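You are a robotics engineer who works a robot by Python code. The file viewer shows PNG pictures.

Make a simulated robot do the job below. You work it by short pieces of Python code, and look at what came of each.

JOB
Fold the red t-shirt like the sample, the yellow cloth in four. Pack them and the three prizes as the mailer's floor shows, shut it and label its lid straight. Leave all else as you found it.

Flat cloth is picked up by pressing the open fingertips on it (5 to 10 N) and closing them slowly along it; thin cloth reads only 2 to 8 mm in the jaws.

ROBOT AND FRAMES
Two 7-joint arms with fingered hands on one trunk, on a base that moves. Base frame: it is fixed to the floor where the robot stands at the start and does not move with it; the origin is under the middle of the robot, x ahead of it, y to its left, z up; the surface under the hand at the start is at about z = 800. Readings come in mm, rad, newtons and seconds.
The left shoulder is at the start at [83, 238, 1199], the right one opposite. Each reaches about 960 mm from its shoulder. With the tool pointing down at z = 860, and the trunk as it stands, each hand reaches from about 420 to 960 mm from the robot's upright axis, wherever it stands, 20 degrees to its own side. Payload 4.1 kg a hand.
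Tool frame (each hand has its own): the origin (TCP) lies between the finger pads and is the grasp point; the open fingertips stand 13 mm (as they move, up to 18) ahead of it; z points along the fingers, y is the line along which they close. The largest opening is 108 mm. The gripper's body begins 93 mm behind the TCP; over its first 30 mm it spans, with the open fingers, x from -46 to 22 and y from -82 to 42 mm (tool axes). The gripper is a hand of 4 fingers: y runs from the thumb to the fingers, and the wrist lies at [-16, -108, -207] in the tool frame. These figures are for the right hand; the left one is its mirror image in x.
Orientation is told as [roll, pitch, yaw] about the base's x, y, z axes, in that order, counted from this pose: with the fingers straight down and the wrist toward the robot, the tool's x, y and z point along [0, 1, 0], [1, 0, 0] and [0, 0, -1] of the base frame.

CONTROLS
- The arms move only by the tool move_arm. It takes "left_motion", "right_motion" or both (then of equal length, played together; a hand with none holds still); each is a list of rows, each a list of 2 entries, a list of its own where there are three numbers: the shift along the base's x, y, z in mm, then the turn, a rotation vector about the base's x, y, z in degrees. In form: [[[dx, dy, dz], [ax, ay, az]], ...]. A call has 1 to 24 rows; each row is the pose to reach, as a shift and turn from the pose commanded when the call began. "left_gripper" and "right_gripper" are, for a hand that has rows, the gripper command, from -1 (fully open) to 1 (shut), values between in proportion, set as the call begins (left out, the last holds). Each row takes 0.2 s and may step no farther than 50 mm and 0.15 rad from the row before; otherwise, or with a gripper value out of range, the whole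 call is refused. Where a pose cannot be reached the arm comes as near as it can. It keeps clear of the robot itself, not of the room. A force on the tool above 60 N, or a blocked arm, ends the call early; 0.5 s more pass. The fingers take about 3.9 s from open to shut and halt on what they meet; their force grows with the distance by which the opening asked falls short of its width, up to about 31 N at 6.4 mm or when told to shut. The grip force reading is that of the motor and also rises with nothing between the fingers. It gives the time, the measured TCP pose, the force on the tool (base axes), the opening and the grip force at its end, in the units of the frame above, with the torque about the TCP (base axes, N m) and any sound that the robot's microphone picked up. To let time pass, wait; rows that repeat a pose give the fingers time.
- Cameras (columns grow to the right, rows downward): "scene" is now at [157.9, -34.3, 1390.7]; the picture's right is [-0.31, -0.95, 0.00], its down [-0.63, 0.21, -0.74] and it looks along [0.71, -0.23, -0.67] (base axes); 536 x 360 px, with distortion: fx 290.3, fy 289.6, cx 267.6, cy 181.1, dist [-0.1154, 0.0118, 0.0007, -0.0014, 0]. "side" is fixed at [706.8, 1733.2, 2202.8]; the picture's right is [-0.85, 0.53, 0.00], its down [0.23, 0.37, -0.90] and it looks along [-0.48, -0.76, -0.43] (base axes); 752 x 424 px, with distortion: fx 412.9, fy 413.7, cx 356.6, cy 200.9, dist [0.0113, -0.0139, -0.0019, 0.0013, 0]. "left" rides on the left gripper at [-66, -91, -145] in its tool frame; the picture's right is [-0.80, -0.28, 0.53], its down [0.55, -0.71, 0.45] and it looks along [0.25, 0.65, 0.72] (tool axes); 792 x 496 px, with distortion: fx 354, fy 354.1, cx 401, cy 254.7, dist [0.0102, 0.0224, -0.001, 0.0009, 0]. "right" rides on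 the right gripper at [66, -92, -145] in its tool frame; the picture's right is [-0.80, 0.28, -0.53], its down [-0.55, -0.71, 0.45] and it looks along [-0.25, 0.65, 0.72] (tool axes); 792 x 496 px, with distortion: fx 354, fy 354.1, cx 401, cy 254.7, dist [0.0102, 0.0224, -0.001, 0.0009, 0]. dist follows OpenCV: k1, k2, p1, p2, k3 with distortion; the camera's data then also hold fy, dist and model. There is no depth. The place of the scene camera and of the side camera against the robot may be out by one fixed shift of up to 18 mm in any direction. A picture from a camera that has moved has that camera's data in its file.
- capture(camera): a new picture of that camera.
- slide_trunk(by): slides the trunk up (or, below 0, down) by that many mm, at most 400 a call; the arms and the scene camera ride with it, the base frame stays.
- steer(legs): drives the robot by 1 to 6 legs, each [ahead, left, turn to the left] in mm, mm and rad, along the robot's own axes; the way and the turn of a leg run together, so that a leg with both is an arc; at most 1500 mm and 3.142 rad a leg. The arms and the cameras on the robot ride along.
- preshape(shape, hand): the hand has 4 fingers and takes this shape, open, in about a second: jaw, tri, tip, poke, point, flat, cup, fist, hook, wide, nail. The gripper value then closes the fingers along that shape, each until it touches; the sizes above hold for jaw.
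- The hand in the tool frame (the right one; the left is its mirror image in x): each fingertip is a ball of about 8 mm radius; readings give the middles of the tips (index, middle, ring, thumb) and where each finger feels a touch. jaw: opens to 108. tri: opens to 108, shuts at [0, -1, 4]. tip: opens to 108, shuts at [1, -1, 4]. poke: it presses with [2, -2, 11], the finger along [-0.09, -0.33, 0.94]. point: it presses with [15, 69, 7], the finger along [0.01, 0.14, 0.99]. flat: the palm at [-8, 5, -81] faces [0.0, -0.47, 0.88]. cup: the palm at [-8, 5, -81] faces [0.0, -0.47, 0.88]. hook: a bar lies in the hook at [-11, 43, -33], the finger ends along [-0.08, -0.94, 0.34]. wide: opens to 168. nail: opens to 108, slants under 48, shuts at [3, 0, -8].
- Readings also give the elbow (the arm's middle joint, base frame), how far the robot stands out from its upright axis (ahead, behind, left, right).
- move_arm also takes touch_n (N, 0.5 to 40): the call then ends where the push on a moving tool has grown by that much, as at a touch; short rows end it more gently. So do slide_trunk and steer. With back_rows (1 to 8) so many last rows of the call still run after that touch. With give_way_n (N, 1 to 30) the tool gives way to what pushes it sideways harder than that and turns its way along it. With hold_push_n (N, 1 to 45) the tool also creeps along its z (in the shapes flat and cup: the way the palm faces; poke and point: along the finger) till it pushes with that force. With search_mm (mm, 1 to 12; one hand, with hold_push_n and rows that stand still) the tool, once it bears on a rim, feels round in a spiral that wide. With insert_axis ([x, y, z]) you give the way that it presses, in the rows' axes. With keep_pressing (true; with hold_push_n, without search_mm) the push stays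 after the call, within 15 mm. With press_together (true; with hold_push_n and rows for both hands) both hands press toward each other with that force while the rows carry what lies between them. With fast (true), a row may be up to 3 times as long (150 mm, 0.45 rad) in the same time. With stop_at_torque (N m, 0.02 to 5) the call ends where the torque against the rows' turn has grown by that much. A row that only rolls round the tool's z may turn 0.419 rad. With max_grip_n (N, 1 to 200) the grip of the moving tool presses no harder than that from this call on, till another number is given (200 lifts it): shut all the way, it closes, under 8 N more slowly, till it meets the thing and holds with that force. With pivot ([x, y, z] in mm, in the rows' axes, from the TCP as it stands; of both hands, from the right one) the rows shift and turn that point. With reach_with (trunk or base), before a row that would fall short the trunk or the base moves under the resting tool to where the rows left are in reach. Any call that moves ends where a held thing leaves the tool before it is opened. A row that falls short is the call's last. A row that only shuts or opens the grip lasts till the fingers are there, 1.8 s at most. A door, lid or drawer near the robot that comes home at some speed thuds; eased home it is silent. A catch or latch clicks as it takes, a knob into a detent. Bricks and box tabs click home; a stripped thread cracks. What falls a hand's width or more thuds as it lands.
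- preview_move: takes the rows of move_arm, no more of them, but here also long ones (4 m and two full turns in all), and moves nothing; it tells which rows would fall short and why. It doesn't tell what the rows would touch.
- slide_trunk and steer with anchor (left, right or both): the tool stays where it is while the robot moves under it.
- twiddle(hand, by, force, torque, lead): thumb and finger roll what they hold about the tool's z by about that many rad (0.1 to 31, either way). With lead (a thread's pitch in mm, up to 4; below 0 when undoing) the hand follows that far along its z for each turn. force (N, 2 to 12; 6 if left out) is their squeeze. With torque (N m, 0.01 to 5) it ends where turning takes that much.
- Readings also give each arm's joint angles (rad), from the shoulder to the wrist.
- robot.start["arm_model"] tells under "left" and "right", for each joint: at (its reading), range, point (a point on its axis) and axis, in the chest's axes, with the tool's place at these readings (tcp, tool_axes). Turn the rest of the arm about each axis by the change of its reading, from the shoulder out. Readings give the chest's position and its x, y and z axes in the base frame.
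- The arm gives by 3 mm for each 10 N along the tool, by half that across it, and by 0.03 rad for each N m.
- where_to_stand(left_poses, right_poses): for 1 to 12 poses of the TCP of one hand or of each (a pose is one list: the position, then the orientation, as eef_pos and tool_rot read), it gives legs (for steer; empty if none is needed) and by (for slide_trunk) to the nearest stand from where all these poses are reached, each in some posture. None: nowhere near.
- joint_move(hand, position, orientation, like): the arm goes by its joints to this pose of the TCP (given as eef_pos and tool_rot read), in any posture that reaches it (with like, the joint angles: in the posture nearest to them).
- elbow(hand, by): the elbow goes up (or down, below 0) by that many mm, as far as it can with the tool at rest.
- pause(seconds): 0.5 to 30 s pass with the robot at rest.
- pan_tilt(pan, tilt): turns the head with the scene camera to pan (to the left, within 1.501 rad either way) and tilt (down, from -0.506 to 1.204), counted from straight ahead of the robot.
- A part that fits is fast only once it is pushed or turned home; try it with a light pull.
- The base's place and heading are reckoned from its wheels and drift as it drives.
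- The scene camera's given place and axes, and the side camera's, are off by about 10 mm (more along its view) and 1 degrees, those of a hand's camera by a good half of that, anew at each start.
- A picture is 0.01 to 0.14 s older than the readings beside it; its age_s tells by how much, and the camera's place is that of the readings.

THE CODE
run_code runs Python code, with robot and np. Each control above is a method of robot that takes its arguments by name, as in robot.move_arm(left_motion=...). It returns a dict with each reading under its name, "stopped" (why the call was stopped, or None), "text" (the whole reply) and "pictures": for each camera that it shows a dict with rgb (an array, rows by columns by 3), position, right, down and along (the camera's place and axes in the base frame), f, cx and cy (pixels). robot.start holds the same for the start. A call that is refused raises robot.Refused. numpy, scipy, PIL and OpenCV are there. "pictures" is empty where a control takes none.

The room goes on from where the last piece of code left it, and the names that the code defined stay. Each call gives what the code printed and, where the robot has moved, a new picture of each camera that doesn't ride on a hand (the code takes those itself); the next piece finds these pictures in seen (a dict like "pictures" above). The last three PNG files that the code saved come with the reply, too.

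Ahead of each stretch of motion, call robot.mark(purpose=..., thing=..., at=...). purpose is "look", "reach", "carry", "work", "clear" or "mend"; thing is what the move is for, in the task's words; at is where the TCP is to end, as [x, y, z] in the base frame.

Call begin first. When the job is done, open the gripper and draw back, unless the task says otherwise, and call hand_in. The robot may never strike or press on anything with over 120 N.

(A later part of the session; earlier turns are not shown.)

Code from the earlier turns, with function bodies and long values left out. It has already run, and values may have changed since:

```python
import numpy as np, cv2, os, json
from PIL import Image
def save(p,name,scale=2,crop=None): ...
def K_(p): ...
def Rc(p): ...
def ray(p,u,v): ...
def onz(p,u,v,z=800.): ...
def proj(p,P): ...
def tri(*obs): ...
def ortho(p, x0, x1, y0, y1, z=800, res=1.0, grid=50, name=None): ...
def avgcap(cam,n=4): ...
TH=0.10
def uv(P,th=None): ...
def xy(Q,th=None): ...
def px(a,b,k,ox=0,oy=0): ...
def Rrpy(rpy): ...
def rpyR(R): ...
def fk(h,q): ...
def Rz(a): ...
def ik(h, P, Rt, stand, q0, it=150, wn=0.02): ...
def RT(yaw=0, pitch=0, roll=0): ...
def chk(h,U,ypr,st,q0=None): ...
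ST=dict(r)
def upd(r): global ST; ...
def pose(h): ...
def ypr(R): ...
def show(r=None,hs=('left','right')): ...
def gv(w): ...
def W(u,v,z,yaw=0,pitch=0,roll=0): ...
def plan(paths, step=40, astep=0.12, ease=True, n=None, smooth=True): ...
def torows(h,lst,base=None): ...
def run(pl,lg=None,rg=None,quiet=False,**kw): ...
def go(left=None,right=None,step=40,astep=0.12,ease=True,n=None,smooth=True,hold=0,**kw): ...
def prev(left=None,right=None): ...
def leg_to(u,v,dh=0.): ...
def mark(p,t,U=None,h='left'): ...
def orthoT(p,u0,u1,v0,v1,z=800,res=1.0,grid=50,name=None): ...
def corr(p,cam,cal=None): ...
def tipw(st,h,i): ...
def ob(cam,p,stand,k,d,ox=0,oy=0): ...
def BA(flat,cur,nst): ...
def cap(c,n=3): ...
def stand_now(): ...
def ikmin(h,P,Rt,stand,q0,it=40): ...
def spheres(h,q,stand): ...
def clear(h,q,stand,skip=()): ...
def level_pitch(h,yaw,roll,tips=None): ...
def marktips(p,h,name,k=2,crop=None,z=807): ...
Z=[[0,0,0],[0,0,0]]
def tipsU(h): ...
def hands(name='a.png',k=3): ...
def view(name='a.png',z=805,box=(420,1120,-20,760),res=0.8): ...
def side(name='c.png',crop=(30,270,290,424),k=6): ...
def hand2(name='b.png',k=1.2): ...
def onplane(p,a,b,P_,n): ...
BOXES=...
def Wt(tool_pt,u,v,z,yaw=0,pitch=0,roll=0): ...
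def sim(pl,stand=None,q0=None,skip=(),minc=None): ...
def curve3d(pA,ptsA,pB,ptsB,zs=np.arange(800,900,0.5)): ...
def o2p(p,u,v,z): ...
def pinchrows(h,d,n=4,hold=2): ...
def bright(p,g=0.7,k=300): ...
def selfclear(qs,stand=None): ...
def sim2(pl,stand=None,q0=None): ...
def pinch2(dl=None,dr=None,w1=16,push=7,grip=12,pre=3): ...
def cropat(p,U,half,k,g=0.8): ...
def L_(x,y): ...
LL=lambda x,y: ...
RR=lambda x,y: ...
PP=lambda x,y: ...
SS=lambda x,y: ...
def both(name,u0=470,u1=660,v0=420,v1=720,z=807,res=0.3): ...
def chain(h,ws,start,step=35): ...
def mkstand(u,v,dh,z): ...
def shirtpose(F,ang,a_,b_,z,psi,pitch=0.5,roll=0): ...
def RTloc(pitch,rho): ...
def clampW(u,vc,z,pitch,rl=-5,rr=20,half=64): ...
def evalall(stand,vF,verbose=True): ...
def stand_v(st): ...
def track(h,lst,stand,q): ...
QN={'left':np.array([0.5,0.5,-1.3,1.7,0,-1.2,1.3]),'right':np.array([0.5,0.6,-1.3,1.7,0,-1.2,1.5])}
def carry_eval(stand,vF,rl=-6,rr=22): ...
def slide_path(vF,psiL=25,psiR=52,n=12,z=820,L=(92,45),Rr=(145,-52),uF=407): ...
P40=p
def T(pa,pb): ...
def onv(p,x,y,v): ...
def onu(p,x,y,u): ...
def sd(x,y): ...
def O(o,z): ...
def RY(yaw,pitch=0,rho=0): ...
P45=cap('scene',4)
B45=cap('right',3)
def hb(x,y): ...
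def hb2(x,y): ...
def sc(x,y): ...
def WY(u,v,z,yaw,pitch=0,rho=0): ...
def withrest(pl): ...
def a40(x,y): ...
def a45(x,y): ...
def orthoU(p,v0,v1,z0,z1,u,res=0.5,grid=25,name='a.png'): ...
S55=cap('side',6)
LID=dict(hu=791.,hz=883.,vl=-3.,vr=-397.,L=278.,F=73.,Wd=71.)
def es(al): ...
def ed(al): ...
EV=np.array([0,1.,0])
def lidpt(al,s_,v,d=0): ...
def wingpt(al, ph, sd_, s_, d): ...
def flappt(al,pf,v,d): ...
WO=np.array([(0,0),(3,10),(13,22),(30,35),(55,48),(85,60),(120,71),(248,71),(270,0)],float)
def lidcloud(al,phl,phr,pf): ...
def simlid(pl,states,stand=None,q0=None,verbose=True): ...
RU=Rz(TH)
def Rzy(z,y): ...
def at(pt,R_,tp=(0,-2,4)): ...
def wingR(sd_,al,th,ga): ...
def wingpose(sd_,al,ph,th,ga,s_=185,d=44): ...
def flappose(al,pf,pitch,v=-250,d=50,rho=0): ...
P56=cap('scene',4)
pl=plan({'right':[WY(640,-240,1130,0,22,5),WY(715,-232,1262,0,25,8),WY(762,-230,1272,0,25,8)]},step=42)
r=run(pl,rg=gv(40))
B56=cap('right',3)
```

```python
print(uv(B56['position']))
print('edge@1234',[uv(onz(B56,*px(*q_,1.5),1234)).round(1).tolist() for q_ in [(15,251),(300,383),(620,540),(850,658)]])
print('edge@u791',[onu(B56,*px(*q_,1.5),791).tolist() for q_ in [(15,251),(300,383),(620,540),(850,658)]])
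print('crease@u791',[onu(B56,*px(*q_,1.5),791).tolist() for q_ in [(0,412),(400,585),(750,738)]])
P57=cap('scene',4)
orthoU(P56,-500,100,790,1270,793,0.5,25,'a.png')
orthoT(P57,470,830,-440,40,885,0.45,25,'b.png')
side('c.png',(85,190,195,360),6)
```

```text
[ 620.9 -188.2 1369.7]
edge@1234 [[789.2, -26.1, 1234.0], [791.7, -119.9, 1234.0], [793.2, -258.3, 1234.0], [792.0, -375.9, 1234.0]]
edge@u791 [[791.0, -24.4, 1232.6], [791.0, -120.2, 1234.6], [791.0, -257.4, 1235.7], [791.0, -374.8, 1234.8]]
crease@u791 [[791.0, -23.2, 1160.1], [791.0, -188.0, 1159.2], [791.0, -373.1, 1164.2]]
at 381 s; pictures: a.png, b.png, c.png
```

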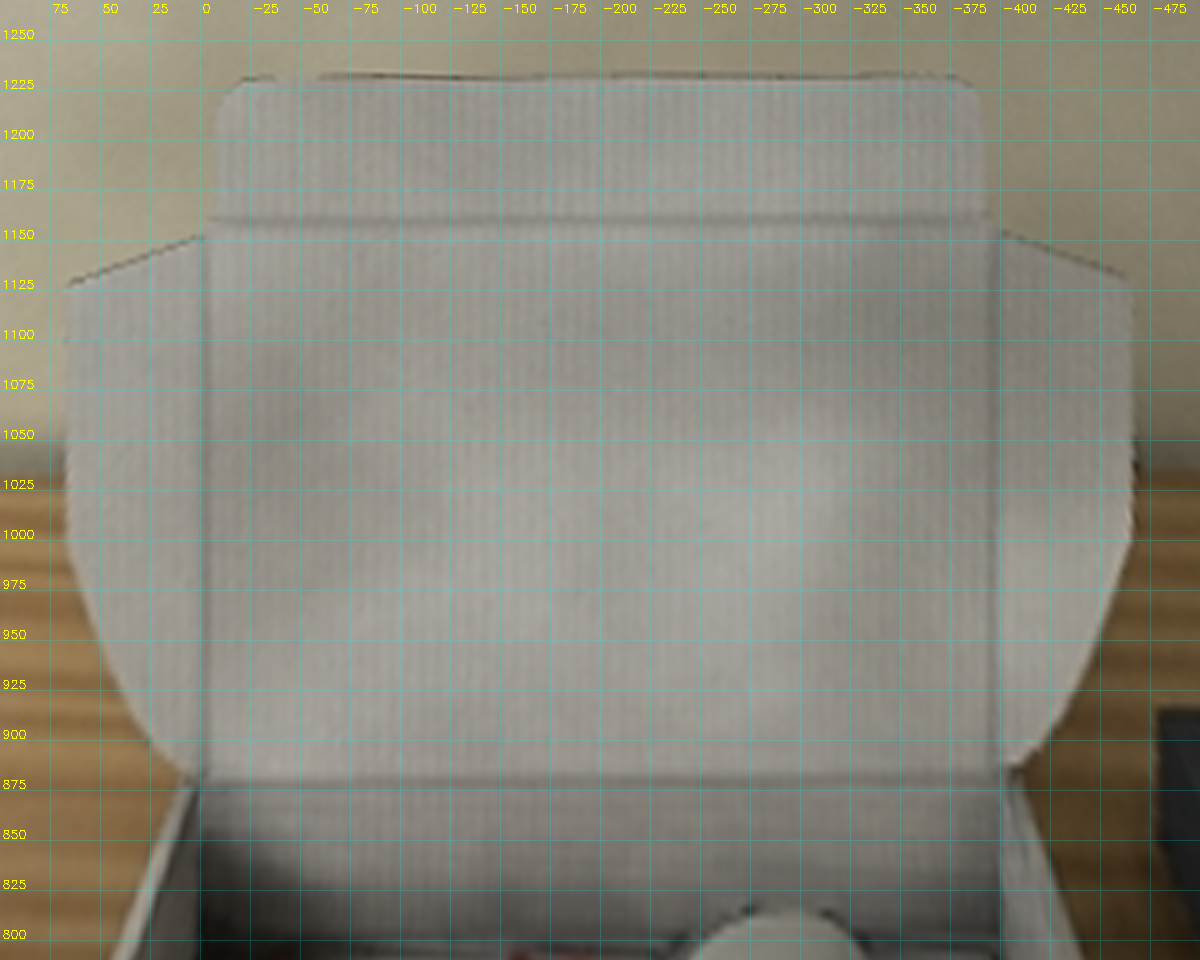

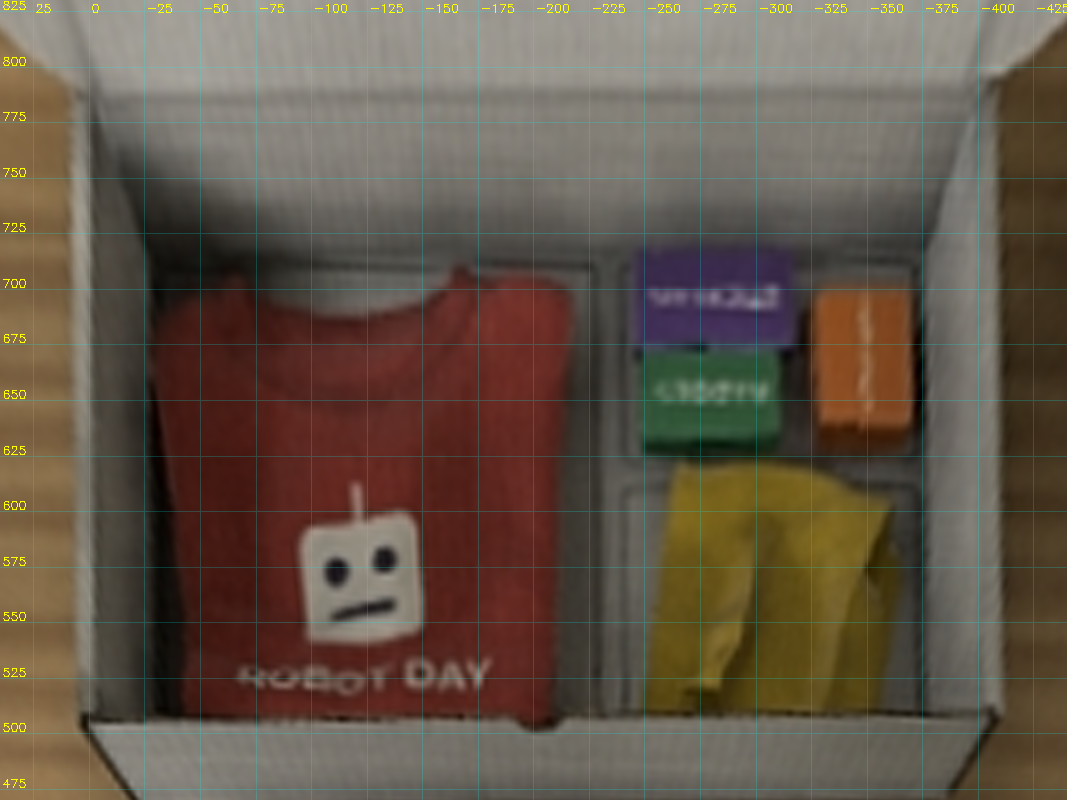

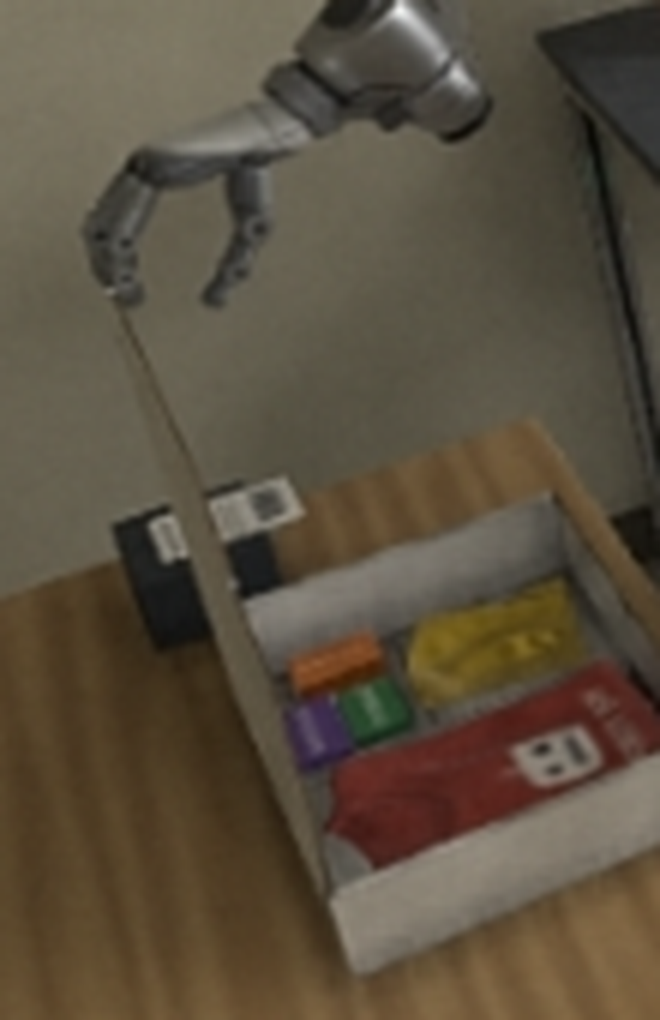

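```python
def prefold(pf,d=52,v=-230): return flappose(90,pf,np.interp(pf,[0,60,125],[25,66,92]),v,d,8)
pl=plan({'right':[WY(784,-230,1246,0,25,8),prefold(0)]},step=20)
r=run(pl)
r=upd(robot.move_arm(right_motion=[Z],right_gripper=1,max_grip_n=12)); show(r,['right']); print(tipsU('right'),r['right_fingertips'])
mark('work','mailer lid flap',uv(prefold(120)[0]))
lst=[prefold(pf) for pf in (6,14,23,32,41,50,60)]
r=run({'right':lst}); print(r['right_torque'])
b=cap('right',2); save(b,'b.png',1.2)
side('c.png',(85,190,195,360),6)
```

```text
t 382.6 stopped: None | base [  22. -202.] -0.002 chest z 1275.8
  right uvz [ 791.4 -230.3 1217.4] ypr [-0.1 25.   8. ] F [ 0.1 -0.5  0. ] w 40.1 g 0.1 elb [ 456. -583. 1382.] q [1.68, 0.83, -1.58, 1.83, 0.58, -1.09, 1.78]
    right joints allow a turn about the tool's z of : [1.92, -2.618]
t 385.7 stopped: None | base [  22. -202.] -0.002 chest z 1275.8
  right uvz [ 791.1 -230.7 1217.2] ypr [-0.1 24.9  8. ] F [ 0.5 -1.7  0.7] w 0.6 g 11.9 elb [ 456. -584. 1382.] q [1.68, 0.83, -1.58, 1.83, 0.59, -1.1, 1.78]
    left_mean force : [0.07, -0.11, -0.15]
    right_mean force : [0.33, -0.74, 0.22]
    right_touch : [[9.8, 0.4, 0.3], [-9.2, -0.9, 0.7], [-26.5, -1.0, -2.3], [-0.3, -5.6, 4.6]]
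    right joints allow a turn about the tool's z of : [1.92, -2.618]
[[795.9, -220.3, 1216.9], [796.8, -240.3, 1214.6], [797.4, -258.1, 1215.7], [782.6, -228.5, 1210.4]] [[10.0, 4.2, 3.7], [-10.1, 4.1, 3.4], [-27.7, 5.1, 0.2], [1.8, -10.6, 2.9]]
t 387.7 stopped: None | base [  22. -202.] -0.002 chest z 1276.4
  right uvz [ 739.4 -231.  1200.2] ypr [ 0.3 66.7  8. ] F [-2.4 -4.2 15.5] w 1.9 g 11.4 elb [ 461. -594. 1280.] q [1.42, 0.77, -1.73, 1.9, -0.5, -1.47, 2.14]
    right_touch : [[10.3, 11.9, -12.9], [-9.3, 1.3, 1.7], [-27.0, 3.7, -3.0], [1.6, -2.6, 4.2]]
    right joints allow a turn about the tool's z of : [2.269, -4.712]
[0.23, 0.25, -0.32]
at 388 s; pictures: scene, side, b.png, c.png
```

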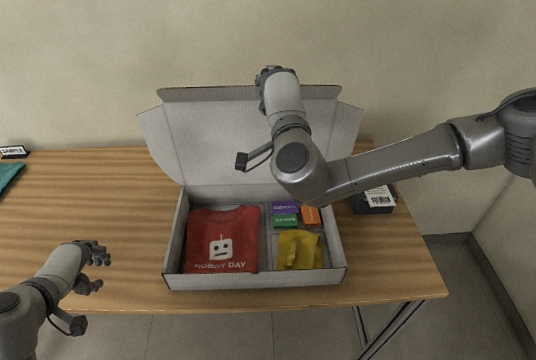

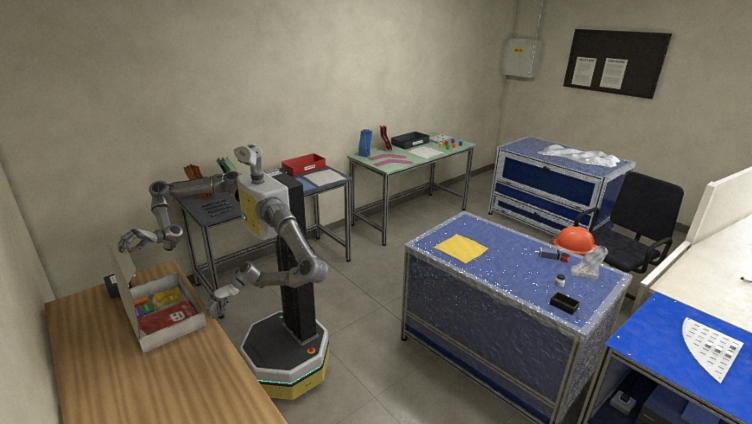

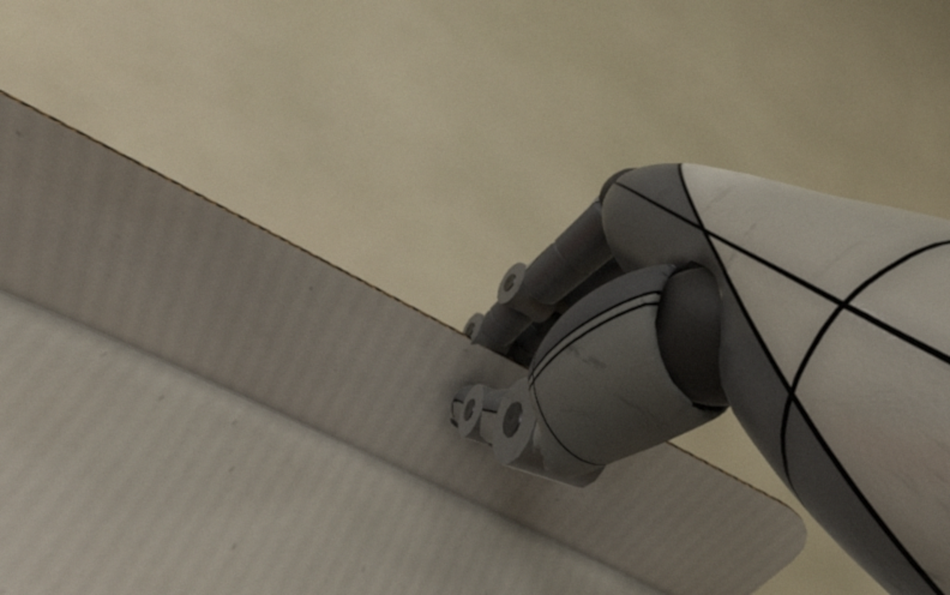

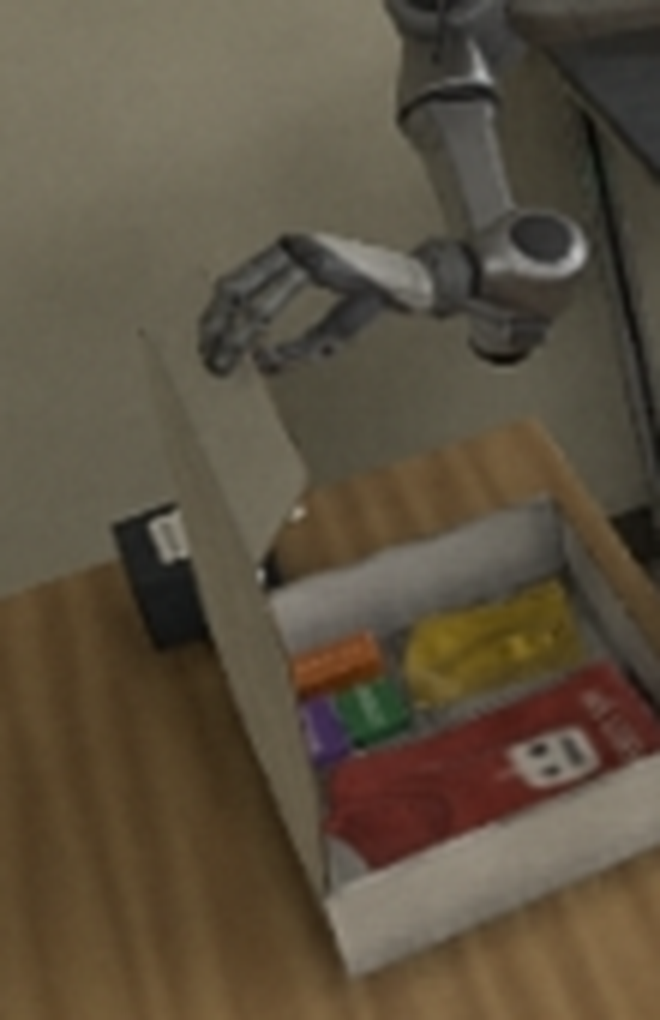

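```python
print('cmd',uv(prefold(60)[0]),tipsU('right'),ST['right_fingertips'])
P58=cap('scene',4); save(P58,'a.png',4,(120,60,390,300))
B58=cap('right',3); save(B58,'b.png',2)
print(uv(B58['position']),uv(P58['position']))
```

```text
cmd [ 743.2 -230.6 1190.4] [[748.1, -221.5, 1208.0], [747.0, -239.4, 1205.0], [746.5, -258.5, 1205.1], [738.1, -230.1, 1193.3]] [[8.7, 10.6, 6.2], [-9.1, 7.4, 3.8], [-27.9, 7.2, 0.5], [0.7, -6.9, 1.6]]
[ 569.7 -190.8 1178.1] [ 183.9 -214.8 1463.4]
at 388 s; pictures: a.png, b.png
```

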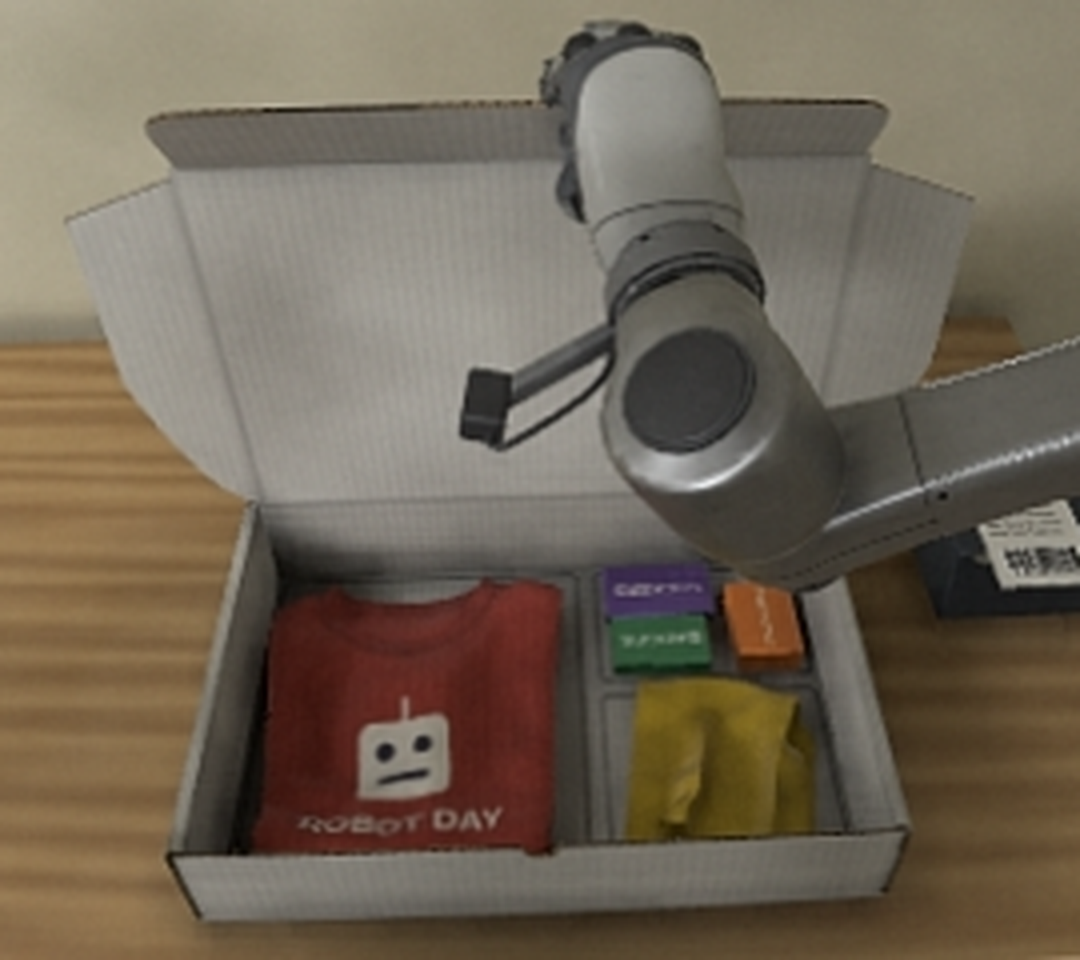

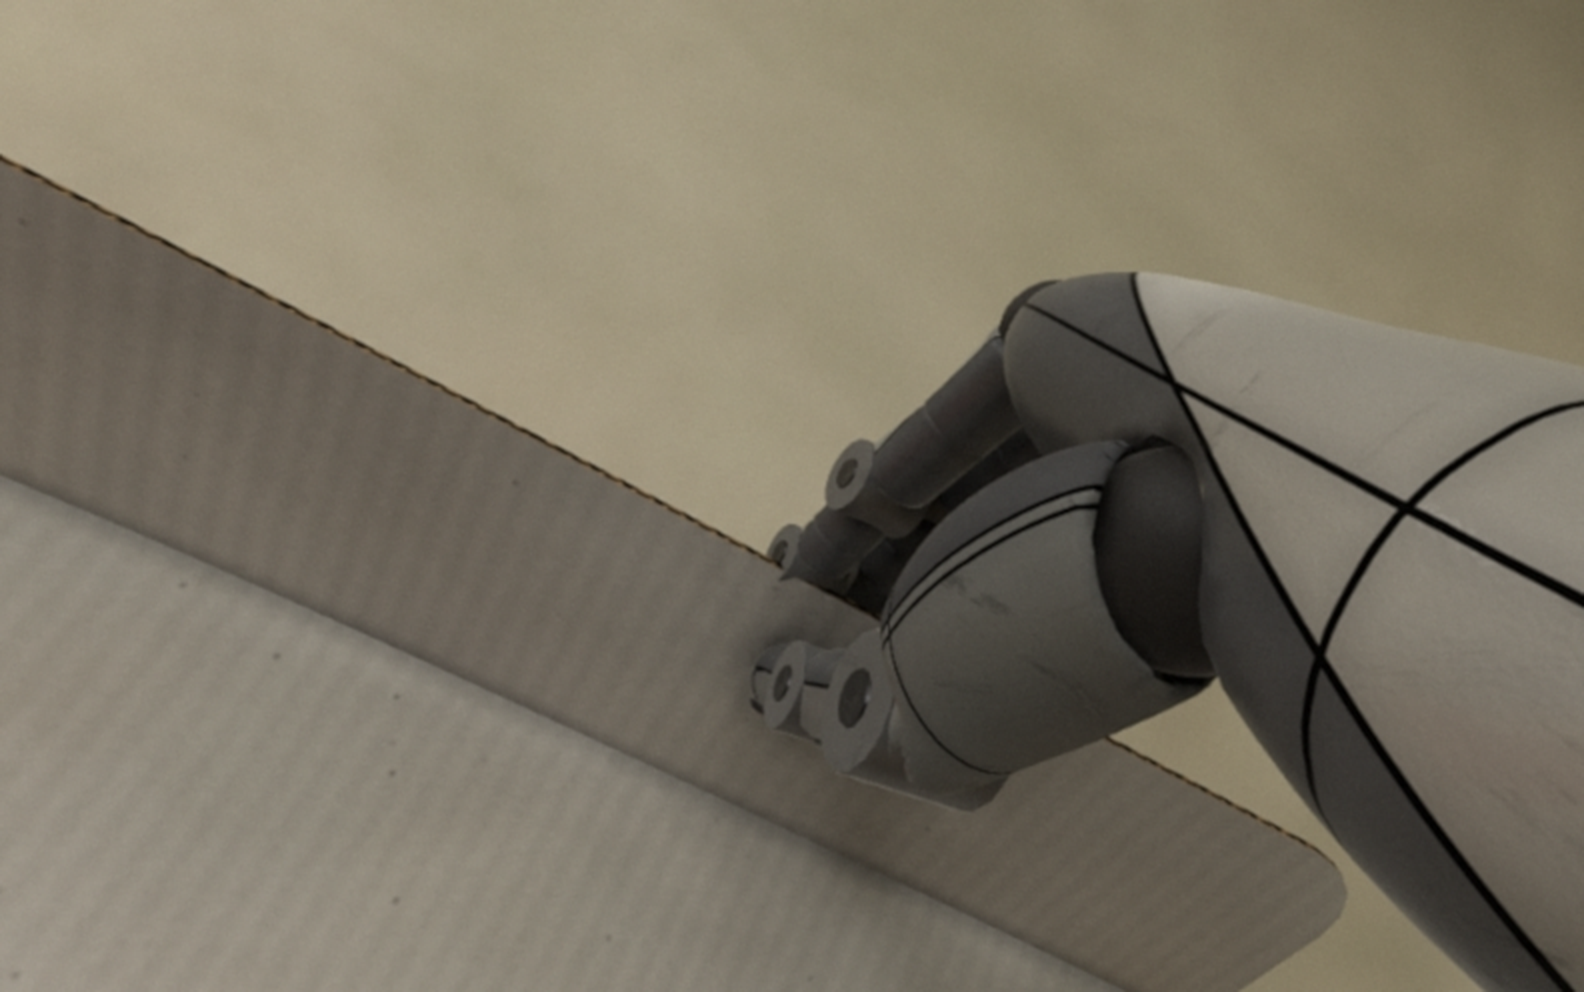

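```python
def luz(p,x,y):
    d=Rz(-TH)@ray(p,x,y); o=Rz(-TH)@np.array(p['position'],float); return o[[0,2]],d[[0,2]]/np.linalg.norm(d[[0,2]])
def xuz(*obs):
    A=np.zeros((2,2));b=np.zeros(2)
    for o_ in obs:
        o,d=luz(*o_); M=np.eye(2)-np.outer(d,d); A+=M; b+=M@o
    return np.linalg.solve(A,b).round(1)
E=xuz((B58,*px(500,418,2)),(P58,*px(500,103,4,120,60))); C=xuz((B58,*px(500,693,2)),(P58,*px(500,162,4,120,60)))
print(E,C,np.linalg.norm(E-C),'flap from vertical',np.degrees(np.arctan2(C[0]-E[0],E[1]-C[1])),'lid',np.degrees(np.arctan2(C[1]-883,791-C[0])),np.linalg.norm(C-[791,883]))
print([uv(onz(P58,*px(*q_,4,120,60),885)).round(1).tolist() for q_ in [(168,853),(908,828),(247,503)]])
print([uv(onz(P58,*px(*q_,4,120,60),802)).round(1).tolist() for q_ in [(198,919),(888,893)]])
orthoT(P58,470,830,-440,40,885,0.45,25,'b.png')
```

```text
[ 729.4 1213.5] [ 771.6 1159.2] 68.77012432735599 flap from vertical 37.85306204286564 lid 85.98220280282318 276.8804796297493
[[510.3, 3.8, 885.0], [511.7, -409.2, 885.0], [790.3, 6.8, 885.0]]
[[511.9, 7.5, 802.0], [514.3, -414.4, 802.0]]
at 388 s; pictures: b.png
```

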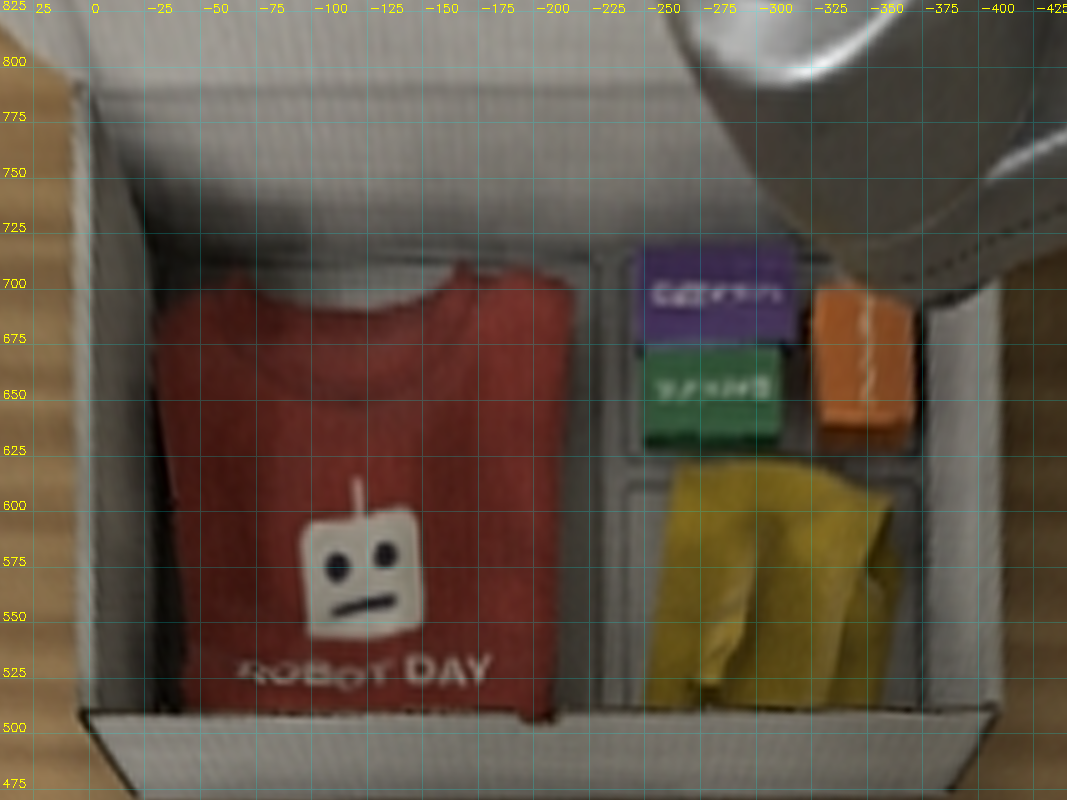

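```python
CMD={'right':prefold(60),'left':pose('left')}
def runc(pl,lg=None,rg=None,quiet=False,**kw):
    a={h+'_motion':torows(h,pl[h],CMD[h]) for h in pl}
    if lg is not None:a['left_gripper']=lg
    if rg is not None:a['right_gripper']=rg
    r=upd(robot.move_arm(**a,**kw))
    for h in pl: CMD[h]=pose(h) if r['stopped'] else pl[h][-1]
    if not quiet: show(r,list(pl.keys()))
    return r
def prefold2(pf,d=50,v=-230): return flappose(90,pf,np.interp(pf,[0,60,130],[25,66,98]),v,d,8)
lst=[prefold2(pf) for pf in (68,77,86,95)]
simlid({'right':lst+[prefold2(pf) for pf in (105,115,125,130)]},(90,0,0,100))
r=runc({'right':lst}); print(r['right_torque'],tipsU('right'),uv(lst[-1][0]))
P59=cap('scene',3); B59=cap('right',3); save(P59,'a.png',4,(120,60,390,300)); save(B59,'b.png',2)
side('c.png',(85,190,195,360),6)
```

```text
right n 8 err 0 [1.13, 0.55, -1.69, 1.33, -1.19, -1.61, 2.37] {'flap': (17, 'hand', 7)}
t 389.4 stopped: None | base [  22. -202.] -0.002 chest z 1276.0
  right uvz [ 735.  -230.8 1165.5] ypr [ 1.  82.7  7.2] F [-0.8 -1.1  9.1] w 0.0 g 11.9 elb [ 465. -573. 1231.] q [1.32, 0.67, -1.82, 1.7, -0.83, -1.61, 2.26]
    right_touch : [[9.3, 2.1, 5.5], [-10.3, 1.3, 4.5], [-28.0, 1.9, 1.7], [1.8, -1.9, 1.8]]
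    right joints allow a turn about the tool's z of : [2.443, -2.443]
[0.38, 0.06, -0.45] [[738.8, -221.7, 1172.0], [741.8, -239.8, 1172.2], [740.4, -258.4, 1172.1], [735.5, -229.6, 1158.2]] [ 737.5 -230.6 1159.2]
at 389 s; pictures: scene, side, a.png, b.png, c.png
```

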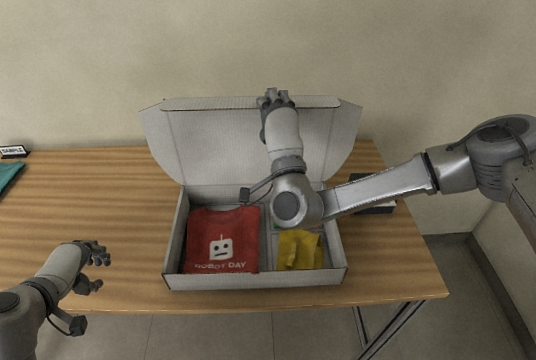

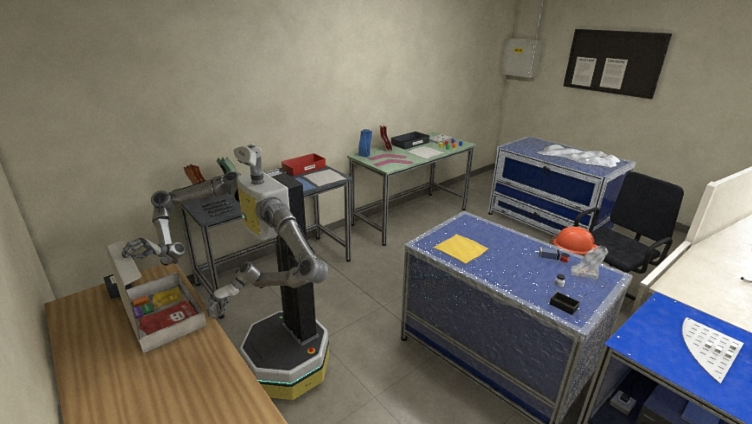

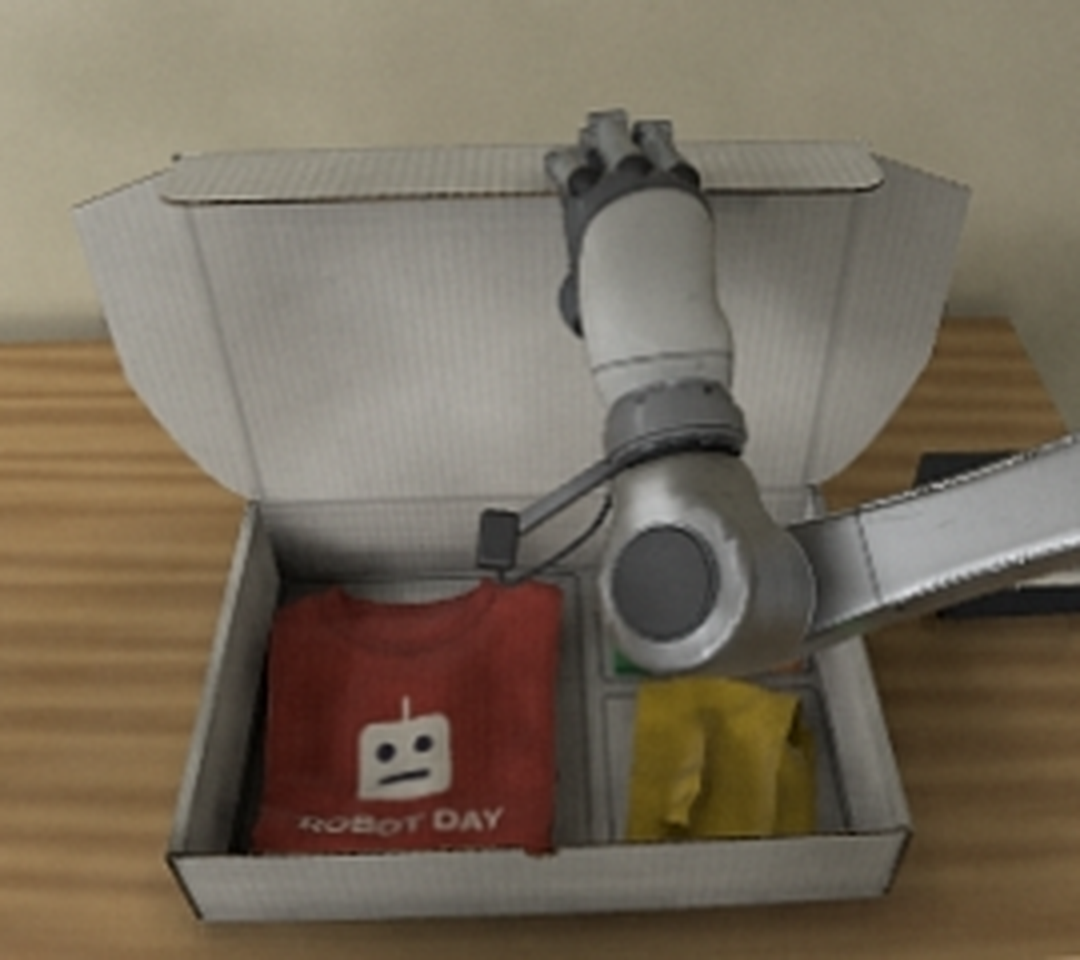

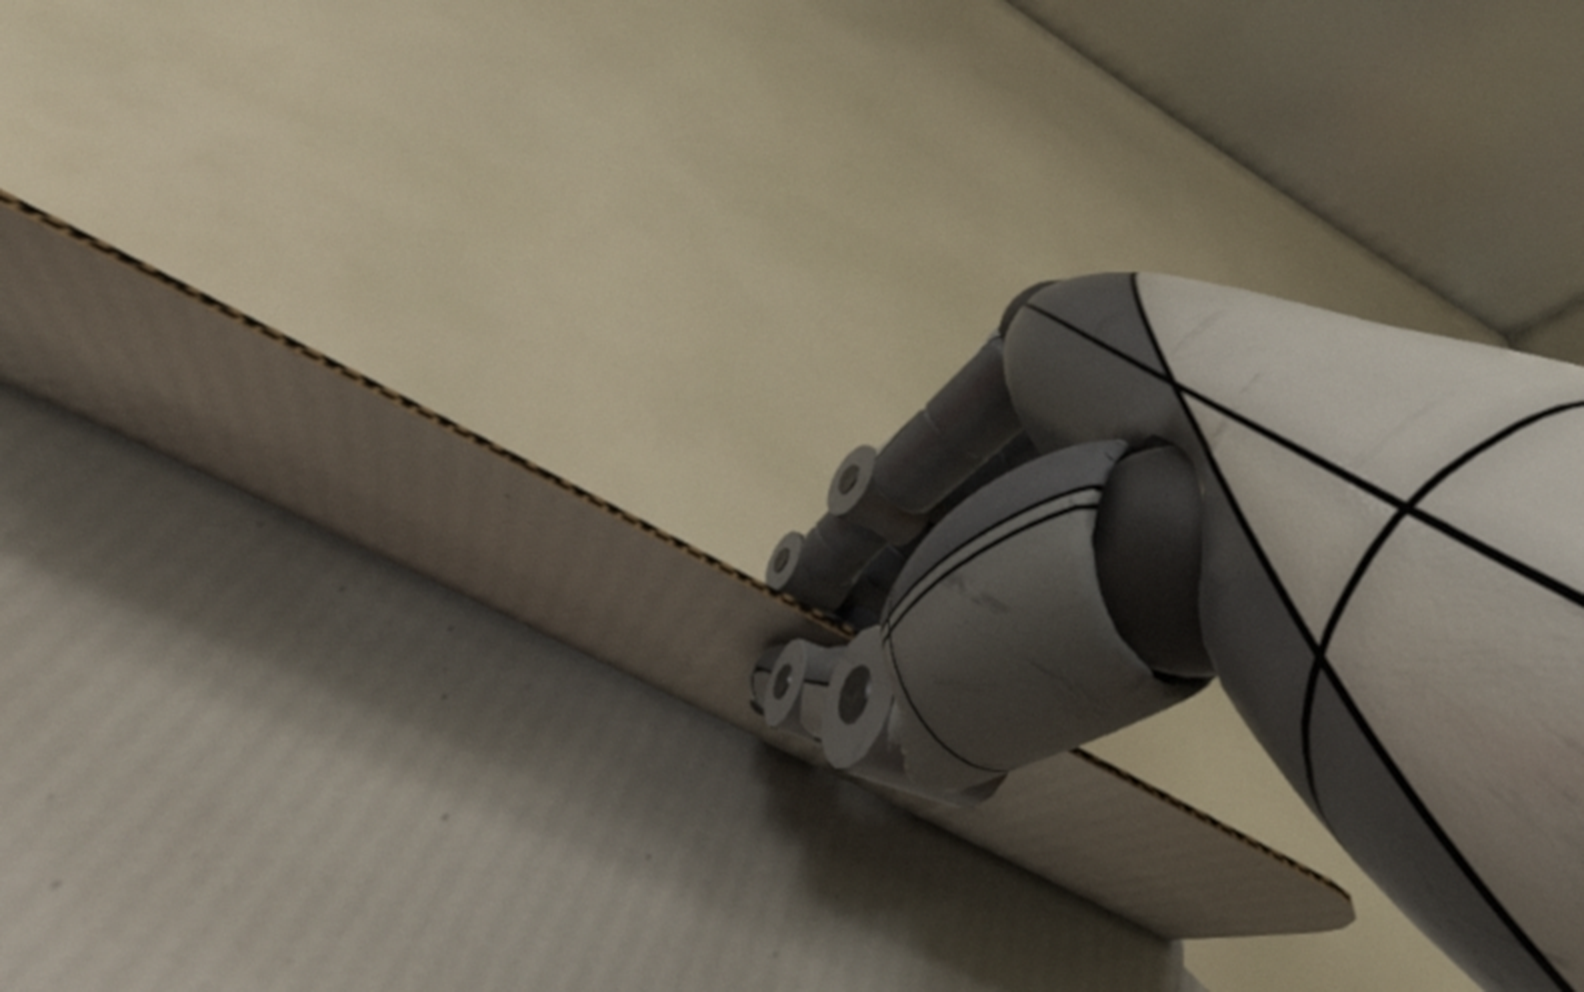

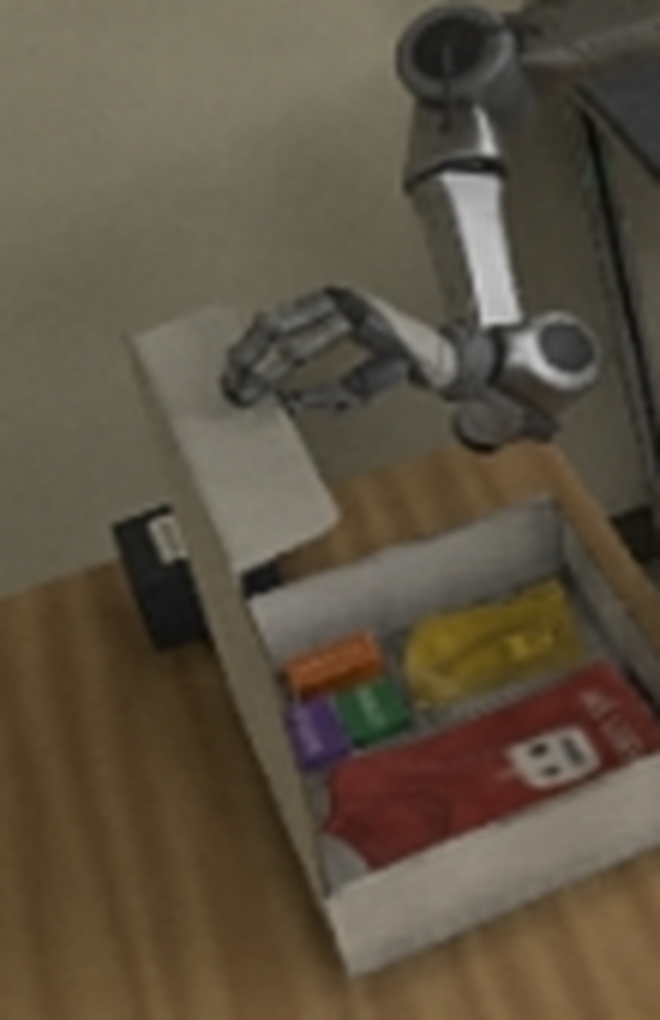

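```python
def prefold3(pf,d=50,v=-230): return flappose(90,pf,np.interp(pf,[0,60,95,142],[25,66,82,104]),v,d,8)
lst=[prefold3(pf) for pf in (104,114,124,133,141)]
simlid({'right':lst},(90,0,0,125))
r=runc({'right':lst}); print(r['right_torque'],tipsU('right'),uv(lst[-1][0]))
P60=cap('scene',3); B60=cap('right',3); save(P60,'a.png',4,(120,60,390,300)); save(B60,'b.png',2)
side('c.png',(85,190,195,360),6)
```

```text
right n 5 err 0 [1.14, 0.49, -1.73, 1.19, -1.23, -1.68, 2.45] {'flap': (24, 'hand', 4)}
t 391.1 stopped: None | base [  22. -202.] -0.002 chest z 1276.0
  right uvz [ 752.7 -230.8 1129.4] ypr [ 178.1   75.5 -170.2] F [ 0.1 -1.3 11. ] w 0.0 g 12.2 elb [ 462. -525. 1163.] q [1.2, 0.49, -1.83, 1.21, -1.16, -1.74, 2.45]
    right_touch : [[8.9, 1.4, 7.0], [-9.4, 2.7, 7.5], [-28.0, 1.8, 3.2], [1.5, -2.9, 0.1]]
    right joints allow a turn about the tool's z of : [1.047, -4.887]
[0.52, 0.03, -0.49] [[755.6, -221.3, 1138.1], [756.2, -239.7, 1139.2], [755.2, -259.0, 1138.8], [756.4, -229.4, 1120.5]] [ 755.2 -230.6 1123.2]
at 391 s; pictures: scene, side, a.png, b.png, c.png
```

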